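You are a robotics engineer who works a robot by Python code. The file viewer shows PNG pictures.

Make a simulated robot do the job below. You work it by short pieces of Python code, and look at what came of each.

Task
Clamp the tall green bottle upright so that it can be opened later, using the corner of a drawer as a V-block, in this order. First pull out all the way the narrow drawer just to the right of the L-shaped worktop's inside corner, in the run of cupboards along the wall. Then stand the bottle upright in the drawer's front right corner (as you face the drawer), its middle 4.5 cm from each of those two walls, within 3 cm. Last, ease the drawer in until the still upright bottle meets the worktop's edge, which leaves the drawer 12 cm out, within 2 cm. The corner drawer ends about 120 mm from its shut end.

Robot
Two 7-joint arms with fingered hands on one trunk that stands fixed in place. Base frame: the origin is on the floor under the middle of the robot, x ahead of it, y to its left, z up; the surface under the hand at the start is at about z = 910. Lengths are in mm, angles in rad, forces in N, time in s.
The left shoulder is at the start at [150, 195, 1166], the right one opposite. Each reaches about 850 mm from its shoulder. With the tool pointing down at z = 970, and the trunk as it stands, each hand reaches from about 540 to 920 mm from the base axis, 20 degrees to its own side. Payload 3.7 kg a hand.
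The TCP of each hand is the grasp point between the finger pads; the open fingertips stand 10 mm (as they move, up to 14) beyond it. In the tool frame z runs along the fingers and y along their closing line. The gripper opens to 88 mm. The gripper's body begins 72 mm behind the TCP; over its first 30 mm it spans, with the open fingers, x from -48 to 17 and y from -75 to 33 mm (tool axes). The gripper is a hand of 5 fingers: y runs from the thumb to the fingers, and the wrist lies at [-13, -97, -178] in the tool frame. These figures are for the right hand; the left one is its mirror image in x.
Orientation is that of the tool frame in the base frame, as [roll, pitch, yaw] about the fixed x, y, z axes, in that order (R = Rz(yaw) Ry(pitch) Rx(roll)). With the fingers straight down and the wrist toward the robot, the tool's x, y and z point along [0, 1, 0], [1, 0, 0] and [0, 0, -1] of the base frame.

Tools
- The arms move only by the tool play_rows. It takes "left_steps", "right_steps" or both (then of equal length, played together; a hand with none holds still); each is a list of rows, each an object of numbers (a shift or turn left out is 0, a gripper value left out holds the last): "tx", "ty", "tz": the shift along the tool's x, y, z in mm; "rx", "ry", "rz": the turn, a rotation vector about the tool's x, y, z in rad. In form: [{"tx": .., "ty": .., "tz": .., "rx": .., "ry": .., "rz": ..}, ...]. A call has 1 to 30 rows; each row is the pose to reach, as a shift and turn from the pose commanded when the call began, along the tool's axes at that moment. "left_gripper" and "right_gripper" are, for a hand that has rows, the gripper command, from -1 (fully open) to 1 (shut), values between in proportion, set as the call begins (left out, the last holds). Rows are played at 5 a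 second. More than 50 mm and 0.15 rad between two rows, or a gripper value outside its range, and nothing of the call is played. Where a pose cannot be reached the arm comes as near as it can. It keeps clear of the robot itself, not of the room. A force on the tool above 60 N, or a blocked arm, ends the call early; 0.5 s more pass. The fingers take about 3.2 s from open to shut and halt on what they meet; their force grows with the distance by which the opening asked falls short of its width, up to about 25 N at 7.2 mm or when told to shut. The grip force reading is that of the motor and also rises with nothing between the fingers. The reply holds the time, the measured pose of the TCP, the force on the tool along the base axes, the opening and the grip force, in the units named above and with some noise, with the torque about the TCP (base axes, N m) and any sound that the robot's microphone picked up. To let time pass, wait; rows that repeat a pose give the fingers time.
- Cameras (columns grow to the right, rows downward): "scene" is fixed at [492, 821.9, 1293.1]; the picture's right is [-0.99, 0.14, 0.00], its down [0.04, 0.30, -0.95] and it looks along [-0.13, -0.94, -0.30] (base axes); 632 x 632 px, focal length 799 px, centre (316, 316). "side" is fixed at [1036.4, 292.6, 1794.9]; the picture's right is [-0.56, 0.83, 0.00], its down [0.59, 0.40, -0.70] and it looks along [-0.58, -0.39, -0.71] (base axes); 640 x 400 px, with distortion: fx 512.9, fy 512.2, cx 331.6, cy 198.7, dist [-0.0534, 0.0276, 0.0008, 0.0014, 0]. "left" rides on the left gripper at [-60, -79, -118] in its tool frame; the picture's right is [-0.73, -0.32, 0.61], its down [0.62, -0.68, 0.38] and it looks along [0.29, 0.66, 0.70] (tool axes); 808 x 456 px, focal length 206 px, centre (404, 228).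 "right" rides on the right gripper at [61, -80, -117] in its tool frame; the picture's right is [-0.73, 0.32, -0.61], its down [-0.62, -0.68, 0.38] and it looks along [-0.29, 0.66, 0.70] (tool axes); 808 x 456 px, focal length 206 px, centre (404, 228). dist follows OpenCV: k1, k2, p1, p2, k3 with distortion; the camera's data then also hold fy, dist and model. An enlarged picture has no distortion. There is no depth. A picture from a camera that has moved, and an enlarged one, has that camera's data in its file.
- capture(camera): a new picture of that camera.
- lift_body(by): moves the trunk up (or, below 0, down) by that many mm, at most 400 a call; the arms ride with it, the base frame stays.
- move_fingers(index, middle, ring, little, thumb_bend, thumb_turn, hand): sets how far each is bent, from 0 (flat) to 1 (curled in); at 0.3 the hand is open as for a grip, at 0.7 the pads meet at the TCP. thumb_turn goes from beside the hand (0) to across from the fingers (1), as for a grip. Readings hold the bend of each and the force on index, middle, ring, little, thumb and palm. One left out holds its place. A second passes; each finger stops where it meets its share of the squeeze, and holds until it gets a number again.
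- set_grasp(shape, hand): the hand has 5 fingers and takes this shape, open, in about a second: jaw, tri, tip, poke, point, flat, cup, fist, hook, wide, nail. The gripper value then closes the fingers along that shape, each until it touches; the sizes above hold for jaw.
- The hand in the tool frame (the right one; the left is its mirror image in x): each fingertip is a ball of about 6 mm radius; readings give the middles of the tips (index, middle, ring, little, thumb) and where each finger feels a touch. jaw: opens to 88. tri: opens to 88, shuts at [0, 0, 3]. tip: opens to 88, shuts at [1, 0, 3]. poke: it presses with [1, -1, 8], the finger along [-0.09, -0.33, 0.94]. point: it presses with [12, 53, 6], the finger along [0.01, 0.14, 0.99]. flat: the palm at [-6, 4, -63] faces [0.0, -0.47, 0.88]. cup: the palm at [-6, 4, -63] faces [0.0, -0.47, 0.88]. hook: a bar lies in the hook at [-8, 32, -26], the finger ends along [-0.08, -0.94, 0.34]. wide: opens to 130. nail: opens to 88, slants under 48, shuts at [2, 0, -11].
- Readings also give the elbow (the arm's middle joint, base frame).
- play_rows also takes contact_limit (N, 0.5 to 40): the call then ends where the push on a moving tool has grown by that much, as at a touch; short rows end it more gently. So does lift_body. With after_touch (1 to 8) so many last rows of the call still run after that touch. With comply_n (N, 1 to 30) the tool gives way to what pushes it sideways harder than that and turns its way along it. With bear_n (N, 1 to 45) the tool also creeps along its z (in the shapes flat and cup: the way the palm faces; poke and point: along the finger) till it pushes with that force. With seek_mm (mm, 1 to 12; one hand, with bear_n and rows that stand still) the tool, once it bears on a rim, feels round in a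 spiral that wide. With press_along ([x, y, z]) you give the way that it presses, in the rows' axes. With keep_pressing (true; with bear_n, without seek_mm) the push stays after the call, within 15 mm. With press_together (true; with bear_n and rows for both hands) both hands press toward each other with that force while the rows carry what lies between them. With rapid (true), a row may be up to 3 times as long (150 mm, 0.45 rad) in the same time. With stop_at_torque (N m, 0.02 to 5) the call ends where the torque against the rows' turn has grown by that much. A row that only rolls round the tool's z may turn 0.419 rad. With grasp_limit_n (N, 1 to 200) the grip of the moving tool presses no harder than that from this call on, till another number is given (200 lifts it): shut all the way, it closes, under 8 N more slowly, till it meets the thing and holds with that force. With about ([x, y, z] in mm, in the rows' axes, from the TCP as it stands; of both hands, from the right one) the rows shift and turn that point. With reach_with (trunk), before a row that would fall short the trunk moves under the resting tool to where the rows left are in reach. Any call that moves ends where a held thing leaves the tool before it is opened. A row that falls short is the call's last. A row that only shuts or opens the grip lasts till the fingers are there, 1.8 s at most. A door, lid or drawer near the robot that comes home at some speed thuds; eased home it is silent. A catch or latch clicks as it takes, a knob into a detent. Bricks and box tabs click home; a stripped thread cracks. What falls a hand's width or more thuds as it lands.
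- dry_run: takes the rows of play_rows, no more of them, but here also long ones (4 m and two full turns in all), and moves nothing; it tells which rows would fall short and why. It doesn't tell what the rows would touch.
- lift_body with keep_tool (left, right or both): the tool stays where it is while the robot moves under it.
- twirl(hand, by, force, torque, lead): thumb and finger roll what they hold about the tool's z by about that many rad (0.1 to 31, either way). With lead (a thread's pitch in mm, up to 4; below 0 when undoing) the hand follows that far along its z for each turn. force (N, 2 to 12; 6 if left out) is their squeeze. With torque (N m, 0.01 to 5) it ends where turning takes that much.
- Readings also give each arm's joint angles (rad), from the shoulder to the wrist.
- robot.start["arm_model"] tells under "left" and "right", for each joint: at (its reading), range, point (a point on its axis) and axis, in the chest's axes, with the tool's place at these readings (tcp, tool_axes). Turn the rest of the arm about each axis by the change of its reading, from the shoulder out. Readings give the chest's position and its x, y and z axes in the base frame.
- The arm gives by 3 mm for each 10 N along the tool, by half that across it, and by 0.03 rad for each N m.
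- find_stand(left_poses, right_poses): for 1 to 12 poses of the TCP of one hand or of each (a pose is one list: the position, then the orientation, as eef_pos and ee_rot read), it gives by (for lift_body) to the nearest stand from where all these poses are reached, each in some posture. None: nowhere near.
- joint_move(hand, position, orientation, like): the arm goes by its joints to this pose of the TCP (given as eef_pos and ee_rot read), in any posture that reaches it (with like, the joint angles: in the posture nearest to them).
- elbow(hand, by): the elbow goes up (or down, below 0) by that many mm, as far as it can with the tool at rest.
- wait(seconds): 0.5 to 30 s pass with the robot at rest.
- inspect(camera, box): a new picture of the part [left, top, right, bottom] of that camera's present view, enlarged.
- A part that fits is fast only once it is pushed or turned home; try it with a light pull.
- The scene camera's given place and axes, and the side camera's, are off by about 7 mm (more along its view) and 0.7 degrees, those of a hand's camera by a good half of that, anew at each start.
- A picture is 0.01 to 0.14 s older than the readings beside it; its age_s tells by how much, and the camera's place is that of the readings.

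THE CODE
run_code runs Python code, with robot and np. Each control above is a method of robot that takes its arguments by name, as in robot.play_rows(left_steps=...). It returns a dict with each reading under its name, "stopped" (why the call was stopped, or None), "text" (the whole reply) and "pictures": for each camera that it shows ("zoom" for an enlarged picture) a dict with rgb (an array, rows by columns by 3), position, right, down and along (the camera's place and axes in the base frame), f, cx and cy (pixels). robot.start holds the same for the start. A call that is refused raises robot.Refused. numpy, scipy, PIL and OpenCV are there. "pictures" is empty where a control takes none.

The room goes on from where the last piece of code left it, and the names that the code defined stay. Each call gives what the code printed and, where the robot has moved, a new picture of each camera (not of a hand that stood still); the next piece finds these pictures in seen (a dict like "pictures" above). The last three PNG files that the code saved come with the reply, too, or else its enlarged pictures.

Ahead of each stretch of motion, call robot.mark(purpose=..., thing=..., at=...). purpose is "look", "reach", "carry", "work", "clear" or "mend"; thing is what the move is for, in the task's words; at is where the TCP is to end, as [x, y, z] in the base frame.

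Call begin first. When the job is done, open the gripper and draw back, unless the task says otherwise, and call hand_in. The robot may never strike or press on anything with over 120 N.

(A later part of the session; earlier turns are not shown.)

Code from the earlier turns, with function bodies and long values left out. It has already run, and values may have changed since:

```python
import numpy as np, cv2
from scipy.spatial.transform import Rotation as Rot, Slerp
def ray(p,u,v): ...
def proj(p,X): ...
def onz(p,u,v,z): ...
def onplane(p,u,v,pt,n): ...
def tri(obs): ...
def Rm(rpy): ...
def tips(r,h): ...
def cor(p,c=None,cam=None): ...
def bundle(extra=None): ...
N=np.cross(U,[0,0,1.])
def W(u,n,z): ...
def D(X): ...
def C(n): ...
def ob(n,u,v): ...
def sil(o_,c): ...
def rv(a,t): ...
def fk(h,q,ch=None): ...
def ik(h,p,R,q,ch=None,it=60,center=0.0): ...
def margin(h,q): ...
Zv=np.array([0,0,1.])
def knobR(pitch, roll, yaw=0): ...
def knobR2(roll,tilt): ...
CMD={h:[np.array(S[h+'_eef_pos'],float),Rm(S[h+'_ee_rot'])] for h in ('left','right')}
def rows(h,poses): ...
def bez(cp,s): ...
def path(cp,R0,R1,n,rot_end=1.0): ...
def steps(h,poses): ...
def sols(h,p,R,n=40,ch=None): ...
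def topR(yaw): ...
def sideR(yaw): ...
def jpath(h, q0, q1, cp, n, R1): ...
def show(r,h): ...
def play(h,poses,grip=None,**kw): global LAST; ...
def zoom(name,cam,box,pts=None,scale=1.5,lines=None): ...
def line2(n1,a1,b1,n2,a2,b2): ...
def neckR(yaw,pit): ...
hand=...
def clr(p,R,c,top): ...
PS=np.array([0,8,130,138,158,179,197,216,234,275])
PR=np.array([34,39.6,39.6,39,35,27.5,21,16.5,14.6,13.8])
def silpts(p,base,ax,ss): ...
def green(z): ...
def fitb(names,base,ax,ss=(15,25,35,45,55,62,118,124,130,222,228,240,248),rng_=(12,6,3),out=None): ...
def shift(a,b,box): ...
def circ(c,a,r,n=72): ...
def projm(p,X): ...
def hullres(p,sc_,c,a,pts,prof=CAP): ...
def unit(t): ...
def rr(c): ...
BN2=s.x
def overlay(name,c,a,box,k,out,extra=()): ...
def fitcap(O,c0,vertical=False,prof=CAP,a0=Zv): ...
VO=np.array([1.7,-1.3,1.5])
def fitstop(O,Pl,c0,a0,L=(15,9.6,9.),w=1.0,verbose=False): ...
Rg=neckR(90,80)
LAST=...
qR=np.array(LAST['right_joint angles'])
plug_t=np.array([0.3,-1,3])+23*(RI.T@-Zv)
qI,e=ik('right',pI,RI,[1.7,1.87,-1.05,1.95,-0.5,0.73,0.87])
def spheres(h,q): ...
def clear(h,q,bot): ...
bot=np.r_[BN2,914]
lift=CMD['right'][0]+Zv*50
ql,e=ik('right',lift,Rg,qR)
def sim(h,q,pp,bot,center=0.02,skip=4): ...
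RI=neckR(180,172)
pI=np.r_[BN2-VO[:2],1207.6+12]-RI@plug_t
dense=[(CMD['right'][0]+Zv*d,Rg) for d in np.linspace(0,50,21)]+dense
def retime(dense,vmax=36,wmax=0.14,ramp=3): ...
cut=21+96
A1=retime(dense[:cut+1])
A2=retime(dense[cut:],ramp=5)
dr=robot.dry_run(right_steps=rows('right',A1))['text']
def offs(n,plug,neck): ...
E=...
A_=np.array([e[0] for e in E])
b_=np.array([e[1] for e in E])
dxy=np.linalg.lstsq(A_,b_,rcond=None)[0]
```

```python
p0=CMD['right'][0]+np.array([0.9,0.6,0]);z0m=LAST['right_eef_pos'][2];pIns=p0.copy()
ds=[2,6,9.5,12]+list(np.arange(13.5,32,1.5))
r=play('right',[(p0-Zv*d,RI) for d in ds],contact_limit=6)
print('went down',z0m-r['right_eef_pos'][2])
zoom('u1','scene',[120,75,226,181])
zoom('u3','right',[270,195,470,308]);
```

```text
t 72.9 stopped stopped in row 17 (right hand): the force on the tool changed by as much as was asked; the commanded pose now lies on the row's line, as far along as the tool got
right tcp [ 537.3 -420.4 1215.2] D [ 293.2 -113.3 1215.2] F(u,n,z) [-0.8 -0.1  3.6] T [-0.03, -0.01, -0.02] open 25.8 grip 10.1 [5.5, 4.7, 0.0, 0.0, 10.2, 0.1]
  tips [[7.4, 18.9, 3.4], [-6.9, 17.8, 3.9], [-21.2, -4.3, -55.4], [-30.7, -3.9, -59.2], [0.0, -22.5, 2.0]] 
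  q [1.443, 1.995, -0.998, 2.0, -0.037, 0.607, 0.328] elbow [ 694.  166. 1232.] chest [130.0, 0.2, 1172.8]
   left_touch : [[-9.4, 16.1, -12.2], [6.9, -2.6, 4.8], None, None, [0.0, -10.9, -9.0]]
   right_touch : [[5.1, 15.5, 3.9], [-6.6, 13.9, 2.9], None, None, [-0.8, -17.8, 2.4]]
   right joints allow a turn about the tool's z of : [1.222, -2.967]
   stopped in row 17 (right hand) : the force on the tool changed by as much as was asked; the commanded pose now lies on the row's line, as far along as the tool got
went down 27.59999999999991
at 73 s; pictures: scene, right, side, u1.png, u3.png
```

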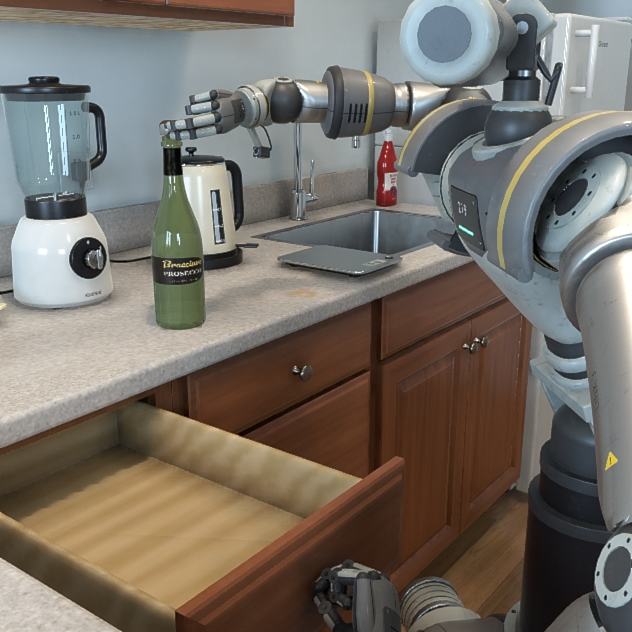

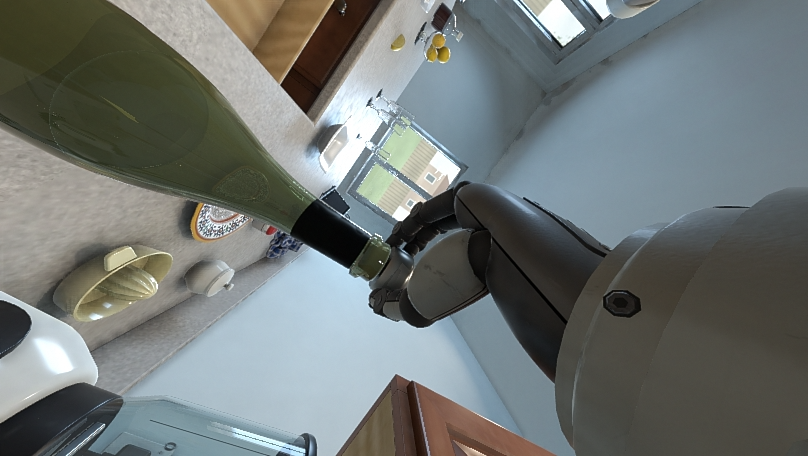

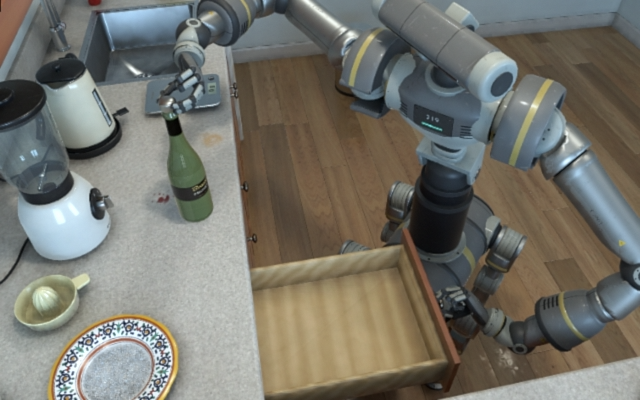

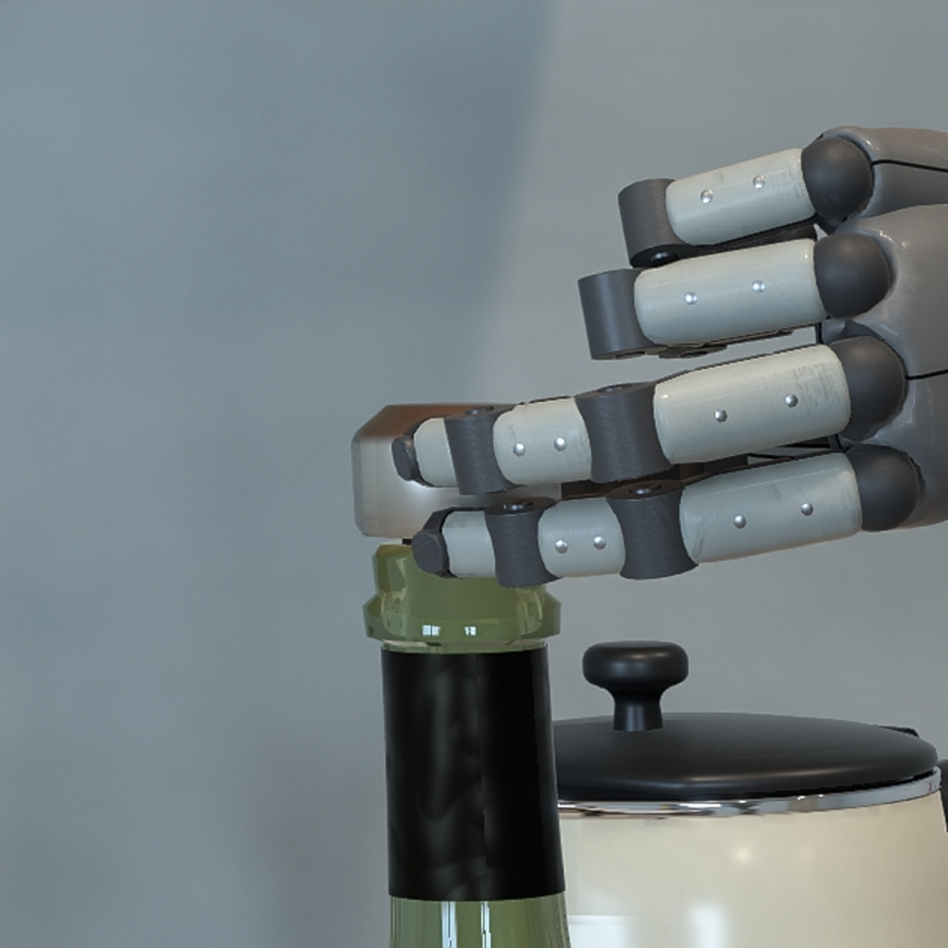

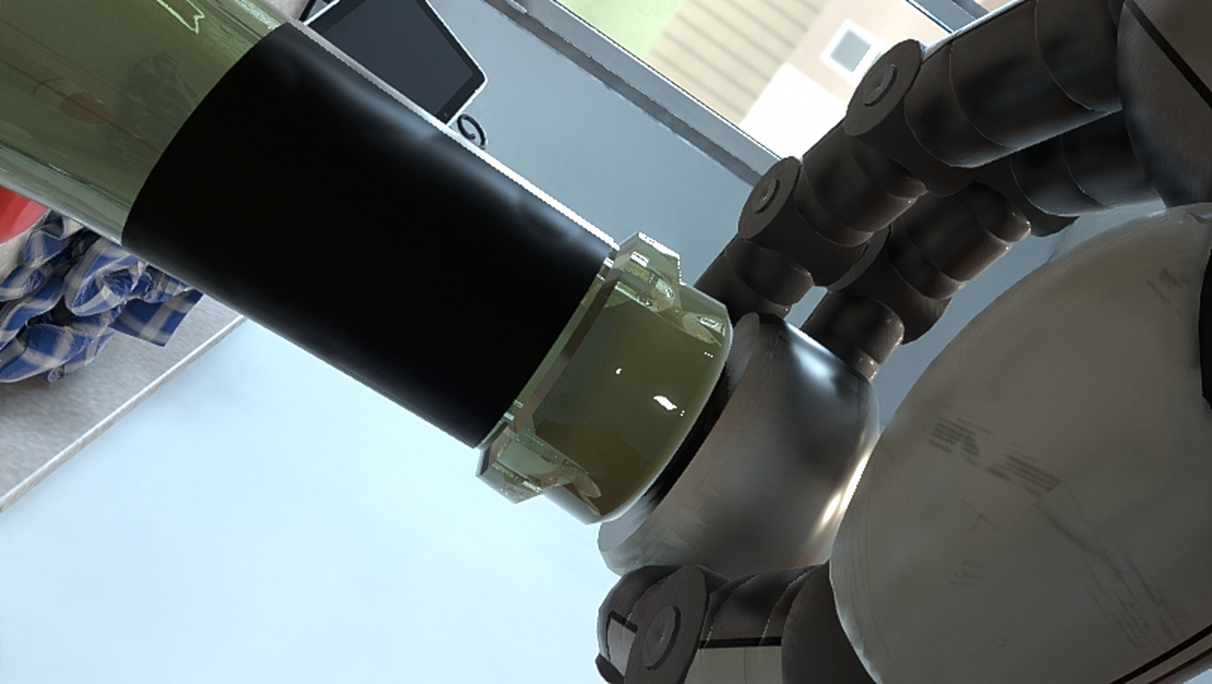

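```python
CMD['right']=[np.r_[pIns[:2],LAST['right_eef_pos'][2]-0.3],RI]
p0=CMD['right'][0].copy()
r=play('right',[(p0,RI)]*2+[(p0-Zv*d,RI) for d in np.arange(1,8.1,1)],grip=1,grasp_limit_n=22,contact_limit=16)
zoom('u1','scene',[120,75,226,181])
zoom('u3','right',[270,195,470,308]);
```

```text
t 75.2 stopped None
right tcp [ 536.8 -421.  1210.9] D [ 294.  -113.4 1210.9] F(u,n,z) [-1.2  0.1 10.2] T [-0.08, -0.03, -0.03] open 22.1 grip 22.3 [10.8, 12.9, 0.0, 0.0, 21.8, 0.0]
  tips [[6.6, 15.8, 3.5], [-9.1, 18.7, 2.6], [-21.2, -4.3, -55.4], [-30.7, -3.9, -59.2], [-3.3, -21.6, 2.4]] 
  q [1.454, 1.993, -1.023, 2.004, -0.028, 0.6, 0.304] elbow [ 696.  167. 1231.] chest [130.5, 1.2, 1172.5]
   left_touch : [[-9.3, 16.1, -11.6], [6.8, -2.0, 5.4], None, None, [-0.5, -10.8, -8.9]]
   right_touch : [[5.2, 14.1, 3.2], [-8.4, 16.0, 2.7], None, None, [-3.1, -17.6, 2.8]]
   right joints allow a turn about the tool's z of : [1.222, -2.967]
   heard : snap
at 75 s; pictures: scene, right, side, u1.png, u3.png
```

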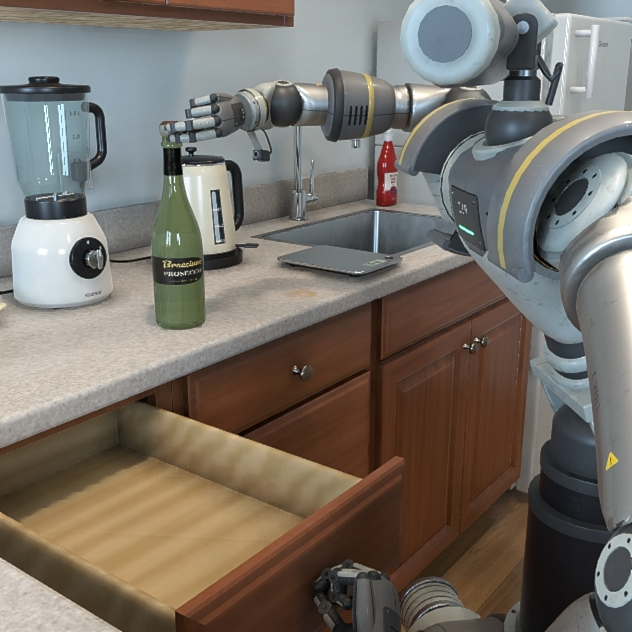

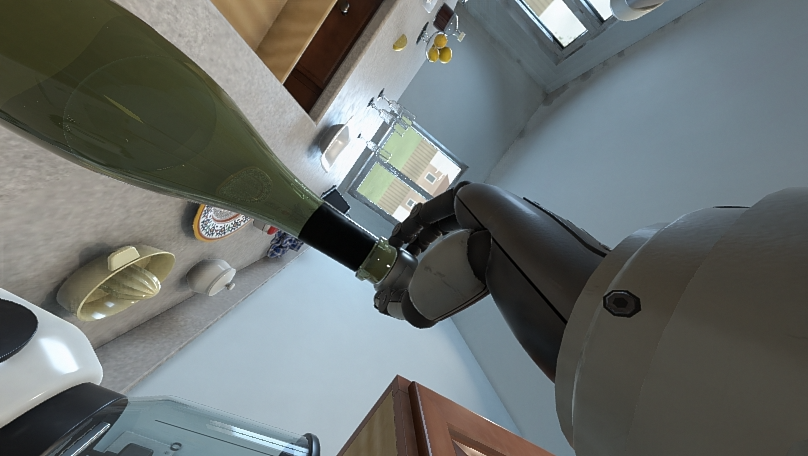

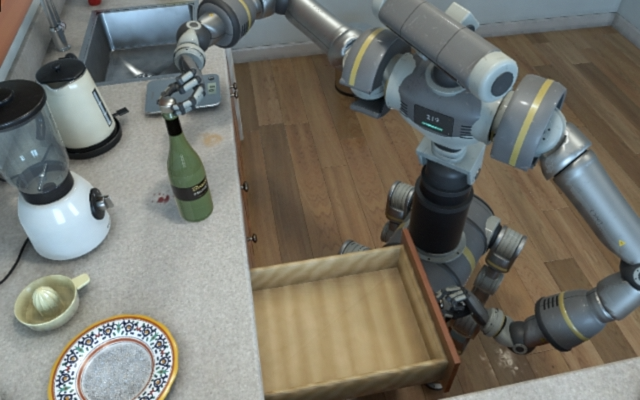

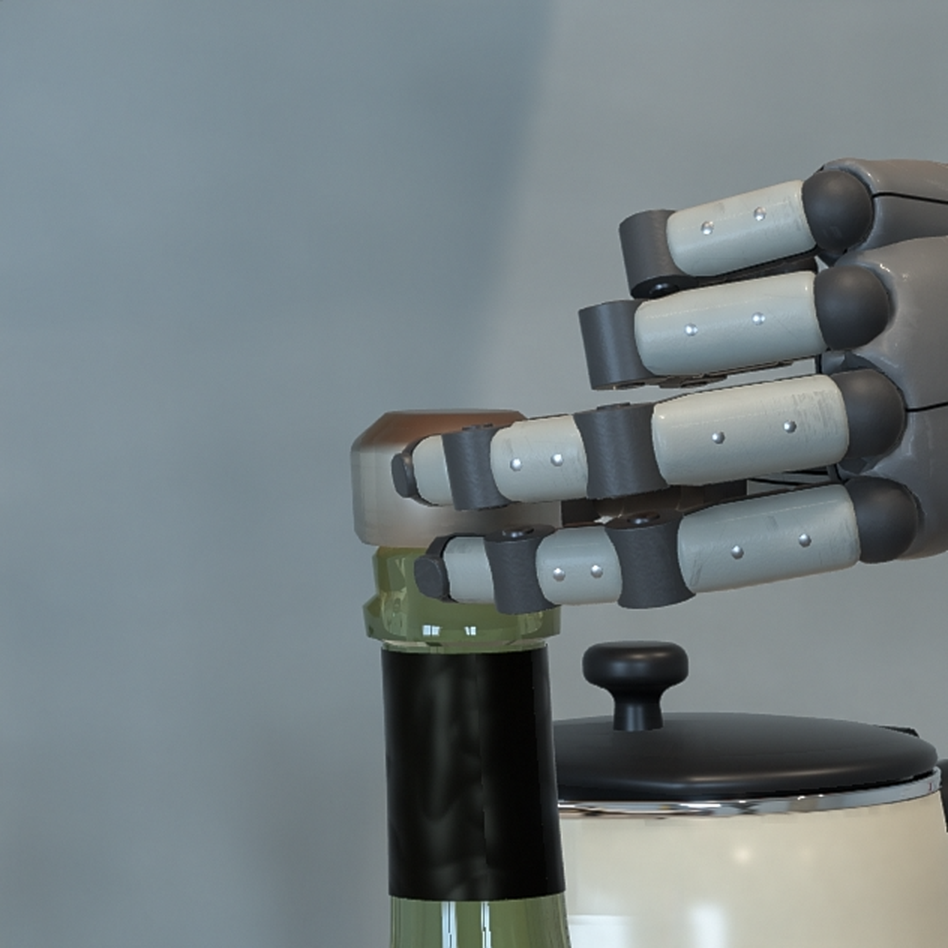

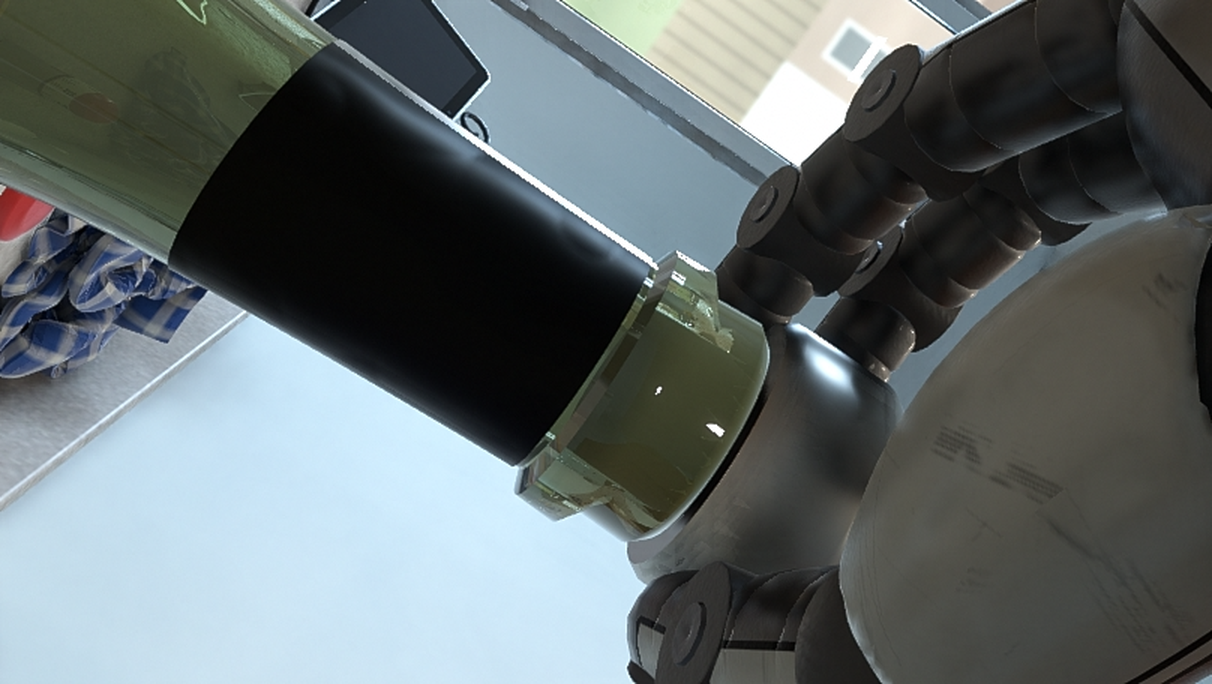

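```python
p0=CMD['right'][0].copy()
r=play('right',[(p0+Zv*d,RI) for d in (2,4,5.5)])
fz=r['right_ft_force'][2];k=(10.2-fz)/5.5;more=float(np.clip((fz+3)/k,0,4));print('stiffness',k,'more',more)
if more>0.4: r=play('right',[(p0+Zv*(5.5+more*a),RI) for a in (.5,1)])
zoom('u1','scene',[120,75,226,181]);
```

```text
t 76.1 stopped None
right tcp [ 538.5 -419.8 1212.6] D [ 291.9 -113.8 1212.6] F(u,n,z) [-0.3 -1.  -0.8] T [-0.25, 0.03, -0.05] open 21.7 grip 21.9 [15.4, 11.9, 0.0, 0.0, 21.4, 0.1]
  tips [[7.8, 17.0, 2.9], [-7.1, 18.6, 3.3], [-21.2, -4.3, -55.4], [-30.7, -3.9, -59.2], [-1.2, -21.6, 1.8]] 
  q [1.442, 1.995, -1.002, 2.002, -0.037, 0.607, 0.323] elbow [ 693.  166. 1233.] chest [131.5, -1.1, 1172.7]
   left_touch : [[-9.4, 15.7, -12.1], [7.5, -2.3, 4.8], None, None, [-0.3, -11.5, -8.9]]
   right_touch : [[6.3, 15.0, 3.5], [-6.4, 15.7, 3.4], None, None, [-1.3, -17.1, 1.8]]
   right joints allow a turn about the tool's z of : [1.222, -2.967]
stiffness 2.0 more 1.1
t 76.6 stopped None
right tcp [ 538.4 -419.8 1213. ] D [ 292.  -113.7 1213. ] F(u,n,z) [ 1.4 -0.4 -2.5] T [-0.29, 0.0, 0.01] open 21.6 grip 22.4 [16.8, 11.8, 0.0, 0.1, 21.6, 0.0]
  tips [[7.8, 17.0, 2.9], [-7.1, 18.6, 3.3], [-21.2, -4.3, -55.4], [-30.7, -3.9, -59.2], [-1.2, -21.6, 1.8]] 
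  q [1.44, 1.997, -1.0, 2.002, -0.038, 0.607, 0.323] elbow [ 694.  168. 1234.] chest [131.5, -1.2, 1172.8]
   left_touch : [[-8.0, 15.6, -11.6], [7.7, -2.3, 4.9], None, None, [-0.4, -10.7, -9.2]]
   right_touch : [[5.9, 15.1, 3.4], [-7.5, 16.2, 2.6], None, None, [-0.9, -16.9, 1.8]]
   right joints allow a turn about the tool's z of : [1.222, -2.967]
at 77 s; pictures: scene, side, u1.png
```

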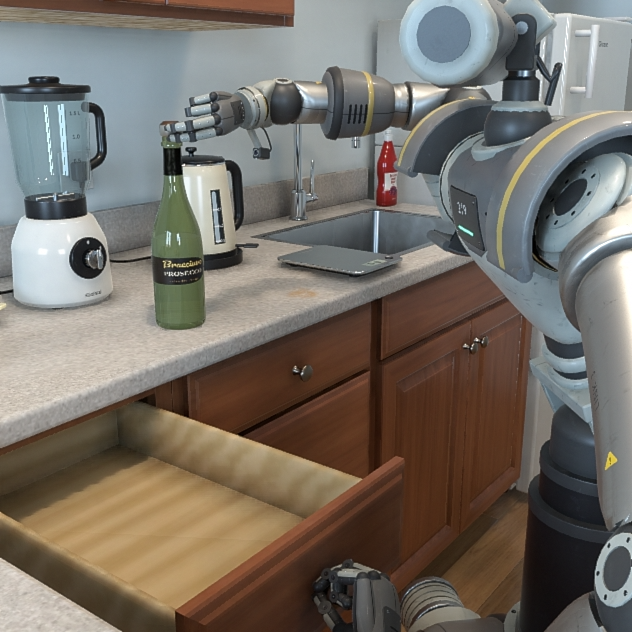

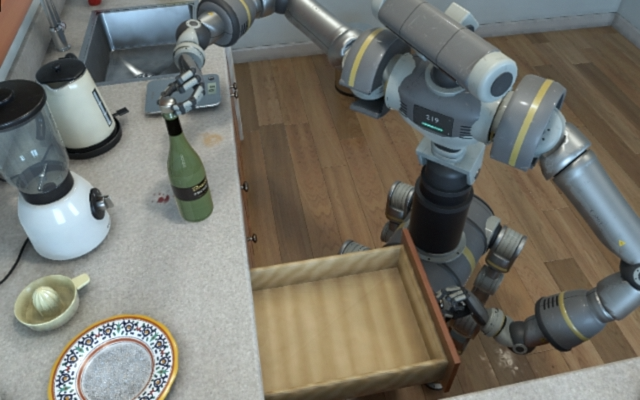

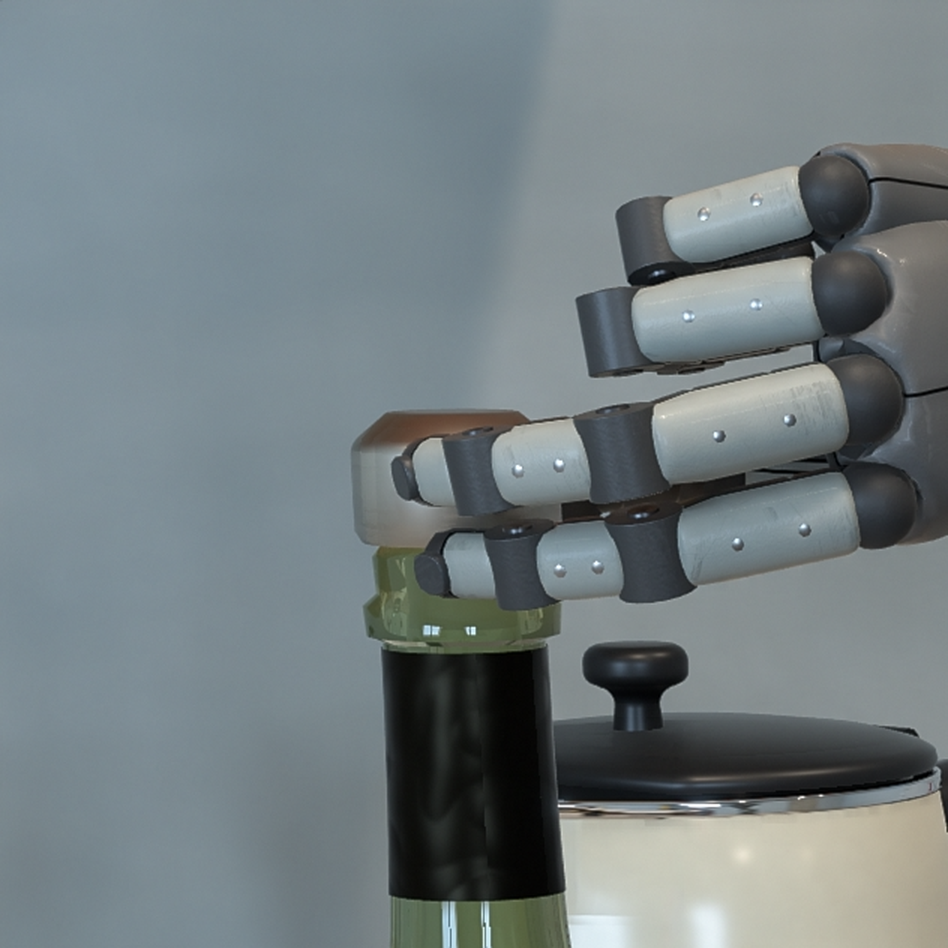

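```python
qR=np.array(LAST['right_joint angles'])
NT=np.array([0,1,-44.])   # neck axis in the tool
def wrap_pose(xy,zT,yaw,p=3):
    R=neckR(yaw,p);v=R@NT;return np.r_[np.array(xy)-v[:2],zT],R
pB=CMD['right'][0]-Zv*1.3
for yaw in (60,75,85):
    pW,RW=wrap_pose(BN2-VO[:2],1169,yaw);preW=pW-RW[:,2]*85
    mid=neckR(180+yaw/2,172)@rv(Zv,0)  # placeholder heading
    dense=[]
    cp=[pB,pB-RI[:,2]*90,np.r_[BN2,1200]-95*np.array([np.cos(np.radians(yaw/2)),np.sin(np.radians(yaw/2)),0]),preW-RW[:,2]*45,preW]
    for s in np.linspace(0,1,120):
        b=np.clip((s-0.1)/0.8,0,1)
        R=neckR(yaw*b,8+(3-8)*b)@rv(Zv,-np.pi*(1-b))
        dense.append((bez(cp,s),R))
    print('start mismatch',Rot.from_matrix(dense[0][1].T@RI).magnitude(),'mid y',dense[60][1][:,1])
    B1=retime(dense,wmax=0.147,ramp=2)
    q,*rest=sim('right',qR,B1,bot,skip=0);print(yaw,len(B1),q.round(2),rest)
    q,e=ik('right',pW,RW,q);print('  grasp',q.round(2),D(fk('right',q)[2][3]).round())
    for y2 in (155,165,175):
        pQ,RQ=wrap_pose(W(100.5,302,0)[:2],1169-156,y2)
        car=path([pW+Zv*20,pW+Zv*40+N*40,pQ+Zv*240,pQ+Zv*150,pQ],RW,RQ,14,0.8)
        q2,*rest=sim('right',q,car,np.array([2000,0,0]),skip=0);print('   place',y2,q2.round(2),rest,D(fk('right',q2)[2][3]).round())
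```

```text
start mismatch 1.950050241390549e-16 mid y [0.091 0.034 0.995]
60 26 [ 1.    2.11 -1.07  1.93  0.88  0.65  2.4 ] [np.float64(0.0), -25, 158, np.float64(0.44)]
  grasp [ 1.11  1.96 -0.99  2.08  1.02  0.33  2.21] [ 674.  136. 1251.]
   place 155 [-0.96  2.56  0.69  2.18  0.64  0.8   2.03] [np.float64(0.0), 1641, 127, np.float64(0.0)] [ 324.   -0. 1219.]
   place 165 [-1.04  2.57  0.8   2.08  0.37  0.9   2.27] [np.float64(0.006), 1618, 121, np.float64(0.0)] [ 319.   -1. 1201.]
   place 175 [-1.14  2.57  0.96  1.99  0.13  1.03  2.49] [np.float64(0.02), 1598, 113, np.float64(0.0)] [ 315.   -2. 1174.]
start mismatch 1.950050241390549e-16 mid y [0.085 0.046 0.995]
75 26 [ 0.91  1.96 -0.93  1.67  0.53  0.92  2.71] [np.float64(0.0), -25, 158, np.float64(0.27)]
  grasp [ 0.94  1.92 -0.86  1.91  0.57  0.64  2.63] [ 660.  119. 1254.]
   place 155 [-0.98  2.55  0.71  2.18  0.61  0.78  2.05] [np.float64(0.0), 1641, 126, np.float64(0.02)] [ 328.   -2. 1214.]
   place 165 [-1.04  2.57  0.8   2.08  0.37  0.9   2.27] [np.float64(0.006), 1618, 121, np.float64(0.0)] [ 319.   -1. 1201.]
   place 175 [-1.14  2.57  0.96  1.99  0.13  1.03  2.49] [np.float64(0.019), 1598, 113, np.float64(0.0)] [ 315.   -2. 1174.]
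start mismatch 1.950050241390549e-16 mid y [0.081 0.053 0.995]
85 26 [ 1.01  1.78 -0.86  1.49  0.23  1.09  2.94] [np.float64(0.0), -25, 158, np.float64(0.04)]
  grasp [ 1.03  1.82 -0.88  1.79  0.29  0.82  2.87] [ 656.  104. 1224.]
   place 155 [-0.99  2.53  0.73  2.18  0.59  0.77  2.07] [np.float64(0.001), 1641, 125, np.float64(0.0)] [ 331.   -3. 1210.]
   place 165 [-1.04  2.57  0.8   2.08  0.37  0.9   2.27] [np.float64(0.006), 1618, 121, np.float64(0.0)] [ 319.   -1. 1201.]
   place 175 [-1.14  2.57  0.96  1.99  0.13  1.03  2.49] [np.float64(0.018), 1598, 113, np.float64(0.0)] [ 315.   -2. 1174.]
at 77 s; pictures: none, as the robot has not moved
```

```python
pBack=pB-RI[:,2]*70
qB,e=ik('right',pBack,RI,qR);print('back',qB.round(2),e)
for yaw in (70,80,90):
  for seed in ([0.5,1.0,0.5,1.8,1.9,-1.0,0.9],[0.9,1.3,-0.1,1.8,1.9,-1.0,0.9]):
    pW,RW=wrap_pose(BN2-VO[:2],1169,yaw);preW=pW-RW[:,2]*100
    qP,e=ik('right',preW,RW,seed);print(yaw,'pre',qP.round(2),round(e,4),D(fk('right',qP)[2][3]).round())
    print('   line',[(clear('right',qB+(qP-qB)*s,bot)[0]) for s in np.linspace(0,1,11)],[fk('right',qB+(qP-qB)*s)[0].round() for s in (.25,.5,.75)])
    q,e=ik('right',pW,RW,qP);print('   grasp',q.round(2),D(fk('right',q)[2][3]).round())
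    for y2 in (155,168):
        pQ,RQ=wrap_pose(W(100.5,302,0)[:2],1169-156,y2)
        car=path([pW+Zv*20,pW+Zv*40+N*40,pQ+Zv*240,pQ+Zv*150,pQ],RW,RQ,14,0.8)
        q2,*rest=sim('right',q,car,np.array([2000,0,0]),skip=0);print('   place',y2,q2.round(2),rest,D(fk('right',q2)[2][3]).round())
```

```text
back [ 1.56  2.21 -1.11  2.13  0.05  0.69  0.28] 2.4930111762735815e-06
70 pre [ 0.29  0.93  0.88  1.72  2.   -1.21  0.77] 0.0 [600. 115. 984.]
   line [29, 16, 56, 49, 53, 63, 48, 28, 17, 3, 11] [array([ 580., -389., 1326.]), array([ 639., -399., 1329.]), array([ 630., -428., 1252.])]
   grasp [ 0.28  0.91  0.69  1.97  1.85 -0.96  0.95] [593. 117. 976.]
   place 155 [ 0.66  0.52 -0.62  2.18  2.03 -1.23  0.49] [np.float64(0.0), 1641, 34, np.float64(0.18)] [432. 130. 891.]
   place 168 [ 0.76  0.45 -0.66  2.06  2.13 -1.44  0.44] [np.float64(0.0), 1612, 33, np.float64(0.29)] [396. 126. 893.]
70 pre [ 0.25  0.95  0.88  1.72  2.03 -1.19  0.76] 0.0 [606. 117. 989.]
   line [29, 16, 54, 48, 52, 60, 44, 24, 16, 3, 11] [array([ 580., -389., 1323.]), array([ 640., -398., 1325.]), array([ 630., -427., 1248.])]
   grasp [ 0.25  0.94  0.69  1.97  1.88 -0.92  0.94] [601. 118. 983.]
   place 155 [ 0.68  0.54 -0.64  2.18  2.04 -1.21  0.48] [np.float64(0.0), 1641, 33, np.float64(0.18)] [433. 125. 896.]
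   place 168 [ 0.77  0.46 -0.68  2.06  2.14 -1.42  0.43] [np.float64(0.0), 1612, 34, np.float64(0.29)] [397. 122. 897.]
80 pre [ 0.43  1.    0.72  1.52  2.15 -1.35  0.63] 0.0 [ 589.   88. 1006.]
   line [29, 19, 60, 48, 45, 52, 59, 50, 41, 16, 11] [array([ 581., -429., 1333.]), array([ 645., -457., 1324.]), array([ 638., -461., 1237.])]
   grasp [ 0.37  0.93  0.63  1.85  2.03 -1.11  0.8 ] [582. 103. 981.]
   place 155 [ 0.65  0.51 -0.6   2.18  2.02 -1.24  0.5 ] [np.float64(0.0), 1641, 35, np.float64(0.18)] [431. 134. 889.]
   place 168 [ 0.75  0.44 -0.65  2.06  2.12 -1.45  0.45] [np.float64(0.0), 1612, 33, np.float64(0.3)] [395. 130. 891.]
80 pre [ 0.31  1.07  0.72  1.52  2.25 -1.27  0.57] 0.0 [ 608.   94. 1023.]
   line [29, 16, 54, 46, 37, 41, 45, 41, 39, 15, 11] [array([ 582., -429., 1324.]), array([ 648., -455., 1308.]), array([ 639., -457., 1221.])]
   grasp [ 0.26  1.02  0.64  1.85  2.15 -1.01  0.73] [ 607.  106. 1004.]
   place 155 [ 0.71  0.57 -0.68  2.18  2.07 -1.17  0.45] [np.float64(0.0), 1641, 33, np.float64(0.18)] [435. 115. 903.]
   place 168 [ 0.79  0.49 -0.71  2.06  2.16 -1.39  0.42] [np.float64(0.0), 1612, 33, np.float64(0.3)] [398. 114. 902.]
90 pre [ 0.63  1.07  0.5   1.32  2.27 -1.5   0.51] 0.0 [ 572.   61. 1032.]
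   line [29, 23, 69, 58, 51, 56, 62, 68, 64, 28, 11] [array([ 579., -472., 1336.]), array([ 642., -520., 1313.]), array([ 639., -496., 1218.])]
   grasp [ 0.46  0.97  0.54  1.73  2.19 -1.25  0.68] [575.  87. 994.]
   place 155 [ 0.65  0.5  -0.6   2.18  2.01 -1.25  0.5 ] [np.float64(0.0), 1641, 34, np.float64(0.19)] [430. 136. 888.]
   place 168 [ 0.74  0.43 -0.65  2.06  2.12 -1.45  0.45] [np.float64(0.0), 1612, 32, np.float64(0.3)] [394. 131. 890.]
90 pre [ 0.49  1.19  0.44  1.32  2.45 -1.4   0.41] 0.0 [ 599.   68. 1059.]
   line [29, 19, 59, 58, 43, 40, 44, 51, 59, 24, 11] [array([ 578., -477., 1322.]), array([ 643., -523., 1285.]), array([ 637., -492., 1193.])]
   grasp [ 0.3   1.11  0.53  1.73  2.37 -1.12  0.56] [ 609.   91. 1030.]
   place 155 [ 0.73  0.59 -0.71  2.18  2.09 -1.14  0.44] [np.float64(0.0), 1641, 35, np.float64(0.19)] [437. 108. 909.]
   place 168 [ 0.81  0.5  -0.74  2.06  2.18 -1.37  0.4 ] [np.float64(0.0), 1612, 33, np.float64(0.29)] [399. 109. 906.]
at 77 s; pictures: none, as the robot has not moved
```

```python
def rows(h,poses):
    p0,R0=CMD[h];out=[];prev=np.zeros(3)
    for p,R in poses:
        t=R0.T@(np.array(p)-p0);r=Rot.from_matrix(R0.T@R).as_rotvec();n=np.linalg.norm(r)
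        if n>1e-6:
            r2=r-2*np.pi*r/n
            if np.linalg.norm(r2-prev)<np.linalg.norm(r-prev): r=r2
        prev=r;out.append(dict(zip(['tx','ty','tz','rx','ry','rz'],map(float,np.r_[t,r]))))
    return out
PLAN={}
for yaw in (50,60,70):
    pW,RW=wrap_pose(BN2-VO[:2],1169,yaw);preW=pW-RW[:,2]*85
    dense=[]
    cp=[pB,pB-RI[:,2]*90,np.r_[BN2,1200]-95*np.array([np.cos(np.radians(yaw*.7)),np.sin(np.radians(yaw*.7)),0]),preW-RW[:,2]*45,preW]
    for s in np.linspace(0,1,120):
        b=np.clip((s-0.1)/0.85,0,1);b2=np.clip((s-0.08)/0.55,0,1)
        dense.append((bez(cp,s),neckR(yaw*b2,8+(3-8)*b)@rv(Zv,np.pi*(1-b))))
    B1=retime(dense,wmax=0.147,ramp=2);PLAN[yaw]=(B1,pW,RW)
    q,*rest=sim('right',qR,B1,bot,skip=0);print(yaw,len(B1),q.round(2),rest,D(fk('right',q)[2][3]).round())
    q,e=ik('right',pW,RW,q);print('  grasp',q.round(2),D(fk('right',q)[2][3]).round())
    for y2 in (160,):
        pQ,RQ=wrap_pose(W(100.5,302,0)[:2],1169-156,y2)
        car=path([pW+Zv*20,pW+Zv*40+N*40,pQ+Zv*240,pQ+Zv*150,pQ],RW,RQ,12,0.8)
        q2,*rest=sim('right',q,car,np.array([2000,0,0]),skip=0);print('   place',y2,q2.round(2),rest,D(fk('right',q2)[2][3]).round())
    print(robot.dry_run(right_steps=rows('right',B1[1::2]+[(pW,RW)]+car))['text'].split('\n')[0])
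```

```text
50 27 [ 2.28  2.09 -1.76  2.1  -0.93  0.32 -2.31] [np.float64(0.0), -25, 177, np.float64(0.42)] [ 713.  197. 1111.]
  grasp [ 1.49  1.91 -1.25  2.18 -0.94 -0.13 -2.16] [ 687.  142. 1209.]
   place 160 [ 1.12  0.77 -1.17  2.13 -0.7   0.95 -3.  ] [np.float64(0.056), 1630, 36, np.float64(0.0)] [423.  36. 990.]
every row is in reach
60 27 [ 2.32  2.01 -1.8   1.93 -0.55  0.53 -2.7 ] [np.float64(0.0), -25, 170, np.float64(0.31)] [ 703.  172. 1114.]
  grasp [ 2.2   1.88 -1.78  2.08 -0.64  0.23 -2.57] [ 687.  138. 1140.]
   place 160 [ 1.12  0.77 -1.17  2.13 -0.7   0.95 -3.  ] [np.float64(0.056), 1630, 36, np.float64(0.0)] [423.  36. 990.]
every row is in reach
70 28 [ 2.16  1.9  -1.72  1.76 -0.23  0.73 -2.98] [np.float64(0.0), -25, 181, np.float64(0.02)] [ 691.  145. 1143.]
  grasp [ 2.13  1.84 -1.74  1.97 -0.26  0.45 -2.95] [ 680.  128. 1148.]
   place 160 [ 1.12  0.77 -1.17  2.13 -0.7   0.95 -3.  ] [np.float64(0.037), 1630, 36, np.float64(0.0)] [423.  36. 990.]
every row is in reach
at 77 s; pictures: scene, side
```

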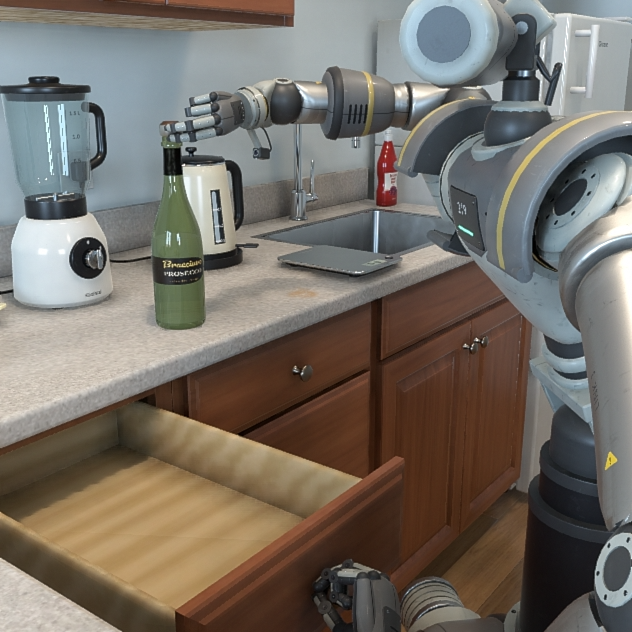

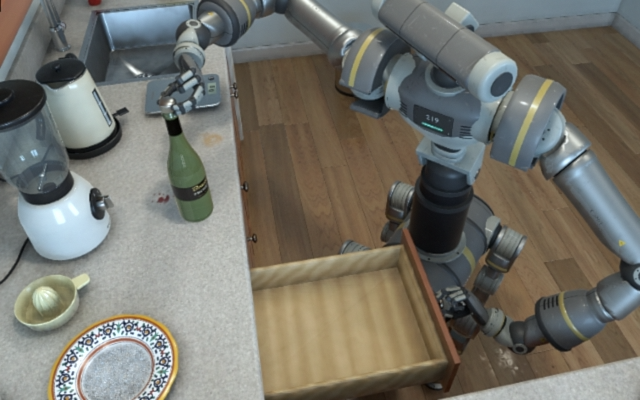

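```python
B1,pW,RW=PLAN[60]
hand2=np.vstack([hand,[[61,-80,-117],[7,36,9],[0,-36,9],[20,25,-66]]])
def clr2(p,R):
    X=p+hand2@R.T;zz=np.linspace(0,315,64);rr_=np.where(zz>276,17,np.interp(zz,PS,PR))
    return round(float(min(np.hypot(np.maximum(np.linalg.norm(x[:2]-BN2)-rr_,0),x[2]-914-zz).min() for x in X)-7))
cl=[clr2(*x) for x in B1];print(cl,steps('right',B1))
if min(cl)>=8:
    robot.mark(purpose='reach',thing='tall green bottle',at=[float(x) for x in pW])
    r=play('right',[tuple(CMD['right'])],grip=-0.4,grasp_limit_n=200)
    if r['right_opening']>48:
        r=play('right',B1)
        r=robot.set_grasp(shape='jaw',hand='right');LAST=r;show(r,'right')
        zoom('v1','scene',[120,100,240,220])
        zoom('v2','side',[112,70,240,150],None,2)
        zoom('v3','right',[230,130,570,322]);
```

```text
[10, 19, 23, 26, 28, 30, 32, 33, 34, 35, 36, 37, 38, 40, 41, 43, 45, 45, 45, 45, 44, 43, 41, 38, 34, 30, 24] (np.float64(18.522944552335915), 0.1461284487682996)
t 78.4 stopped None
right tcp [ 537.7 -420.2 1213.7] D [ 292.8 -113.5 1213.7] F(u,n,z) [0.3 0.3 0.3] T [0.01, -0.03, -0.01] open 60.3 grip 0.1 [0.0, 0.1, 0.0, 0.1, 0.0, 0.0]
  tips [[7.3, 37.1, 3.1], [-6.5, 36.6, 2.5], [-20.0, -5.6, -47.4], [-31.0, -7.4, -53.2], [-0.3, -38.0, 2.0]] 
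  q [1.443, 1.993, -1.004, 2.0, -0.033, 0.607, 0.325] elbow [ 697.  165. 1231.] chest [131.2, -1.0, 1172.9]
   left_mean force : [-0.3, 0.08, 0.11]
   left_touch : [[-8.7, 16.6, -12.1], [7.0, -1.5, 4.9], None, None, [-0.1, -10.1, -9.1]]
   right_mean force : [-0.21, 0.07, -0.82]
   right joints allow a turn about the tool's z of : [1.222, -2.967]
t 84.2 stopped None
right tcp [ 518.9 -456.  1174.3] D [ 331.4 -125.4 1174.3] F(u,n,z) [0.4 0.9 0.3] T [0.0, 0.01, 0.01] open 60.6 grip 0.0 [0.0, 0.0, 0.0, 0.0, 0.1, 0.0]
  tips [[7.3, 37.1, 3.1], [-6.5, 36.6, 2.5], [-21.2, -6.3, -45.8], [-30.1, -6.9, -52.3], [-0.3, -38.0, 2.0]] 
  q [2.271, 2.007, -1.766, 1.922, -0.49, 0.524, -2.742] elbow [ 703.  171. 1121.] chest [131.5, -1.0, 1172.6]
   left_touch : [[-9.0, 15.6, -12.7], [8.0, -2.1, 4.9], None, None, [0.0, -11.6, -9.2]]
   right joints allow a turn about the tool's z of : [2.443, -0.349]
t 85.1 stopped None
right tcp [ 518.8 -456.  1174.1] D [ 331.5 -125.3 1174.1] F(u,n,z) [-0.8 -0.2  0. ] T [-0.04, -0.02, 0.01] open 87.2 grip 0.0 [0.1, 0.0, 0.0, 0.0, 0.0, 0.0]
  tips [[4.6, 48.2, 3.8], [-9.2, 50.4, 4.0], [-22.2, 44.0, 2.1], [-36.2, 40.4, -12.8], [-0.5, -50.8, 1.1]] 
  q [2.269, 2.007, -1.765, 1.922, -0.49, 0.524, -2.74] elbow [ 703.  171. 1121.] chest [131.5, -1.0, 1172.6]
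   left_touch : [[-8.9, 16.0, -12.1], [6.5, -2.1, 4.8], None, None, [0.0, -11.8, -9.7]]
at 85 s; pictures: scene, right, side, v1.png, v2.png, v3.png
```

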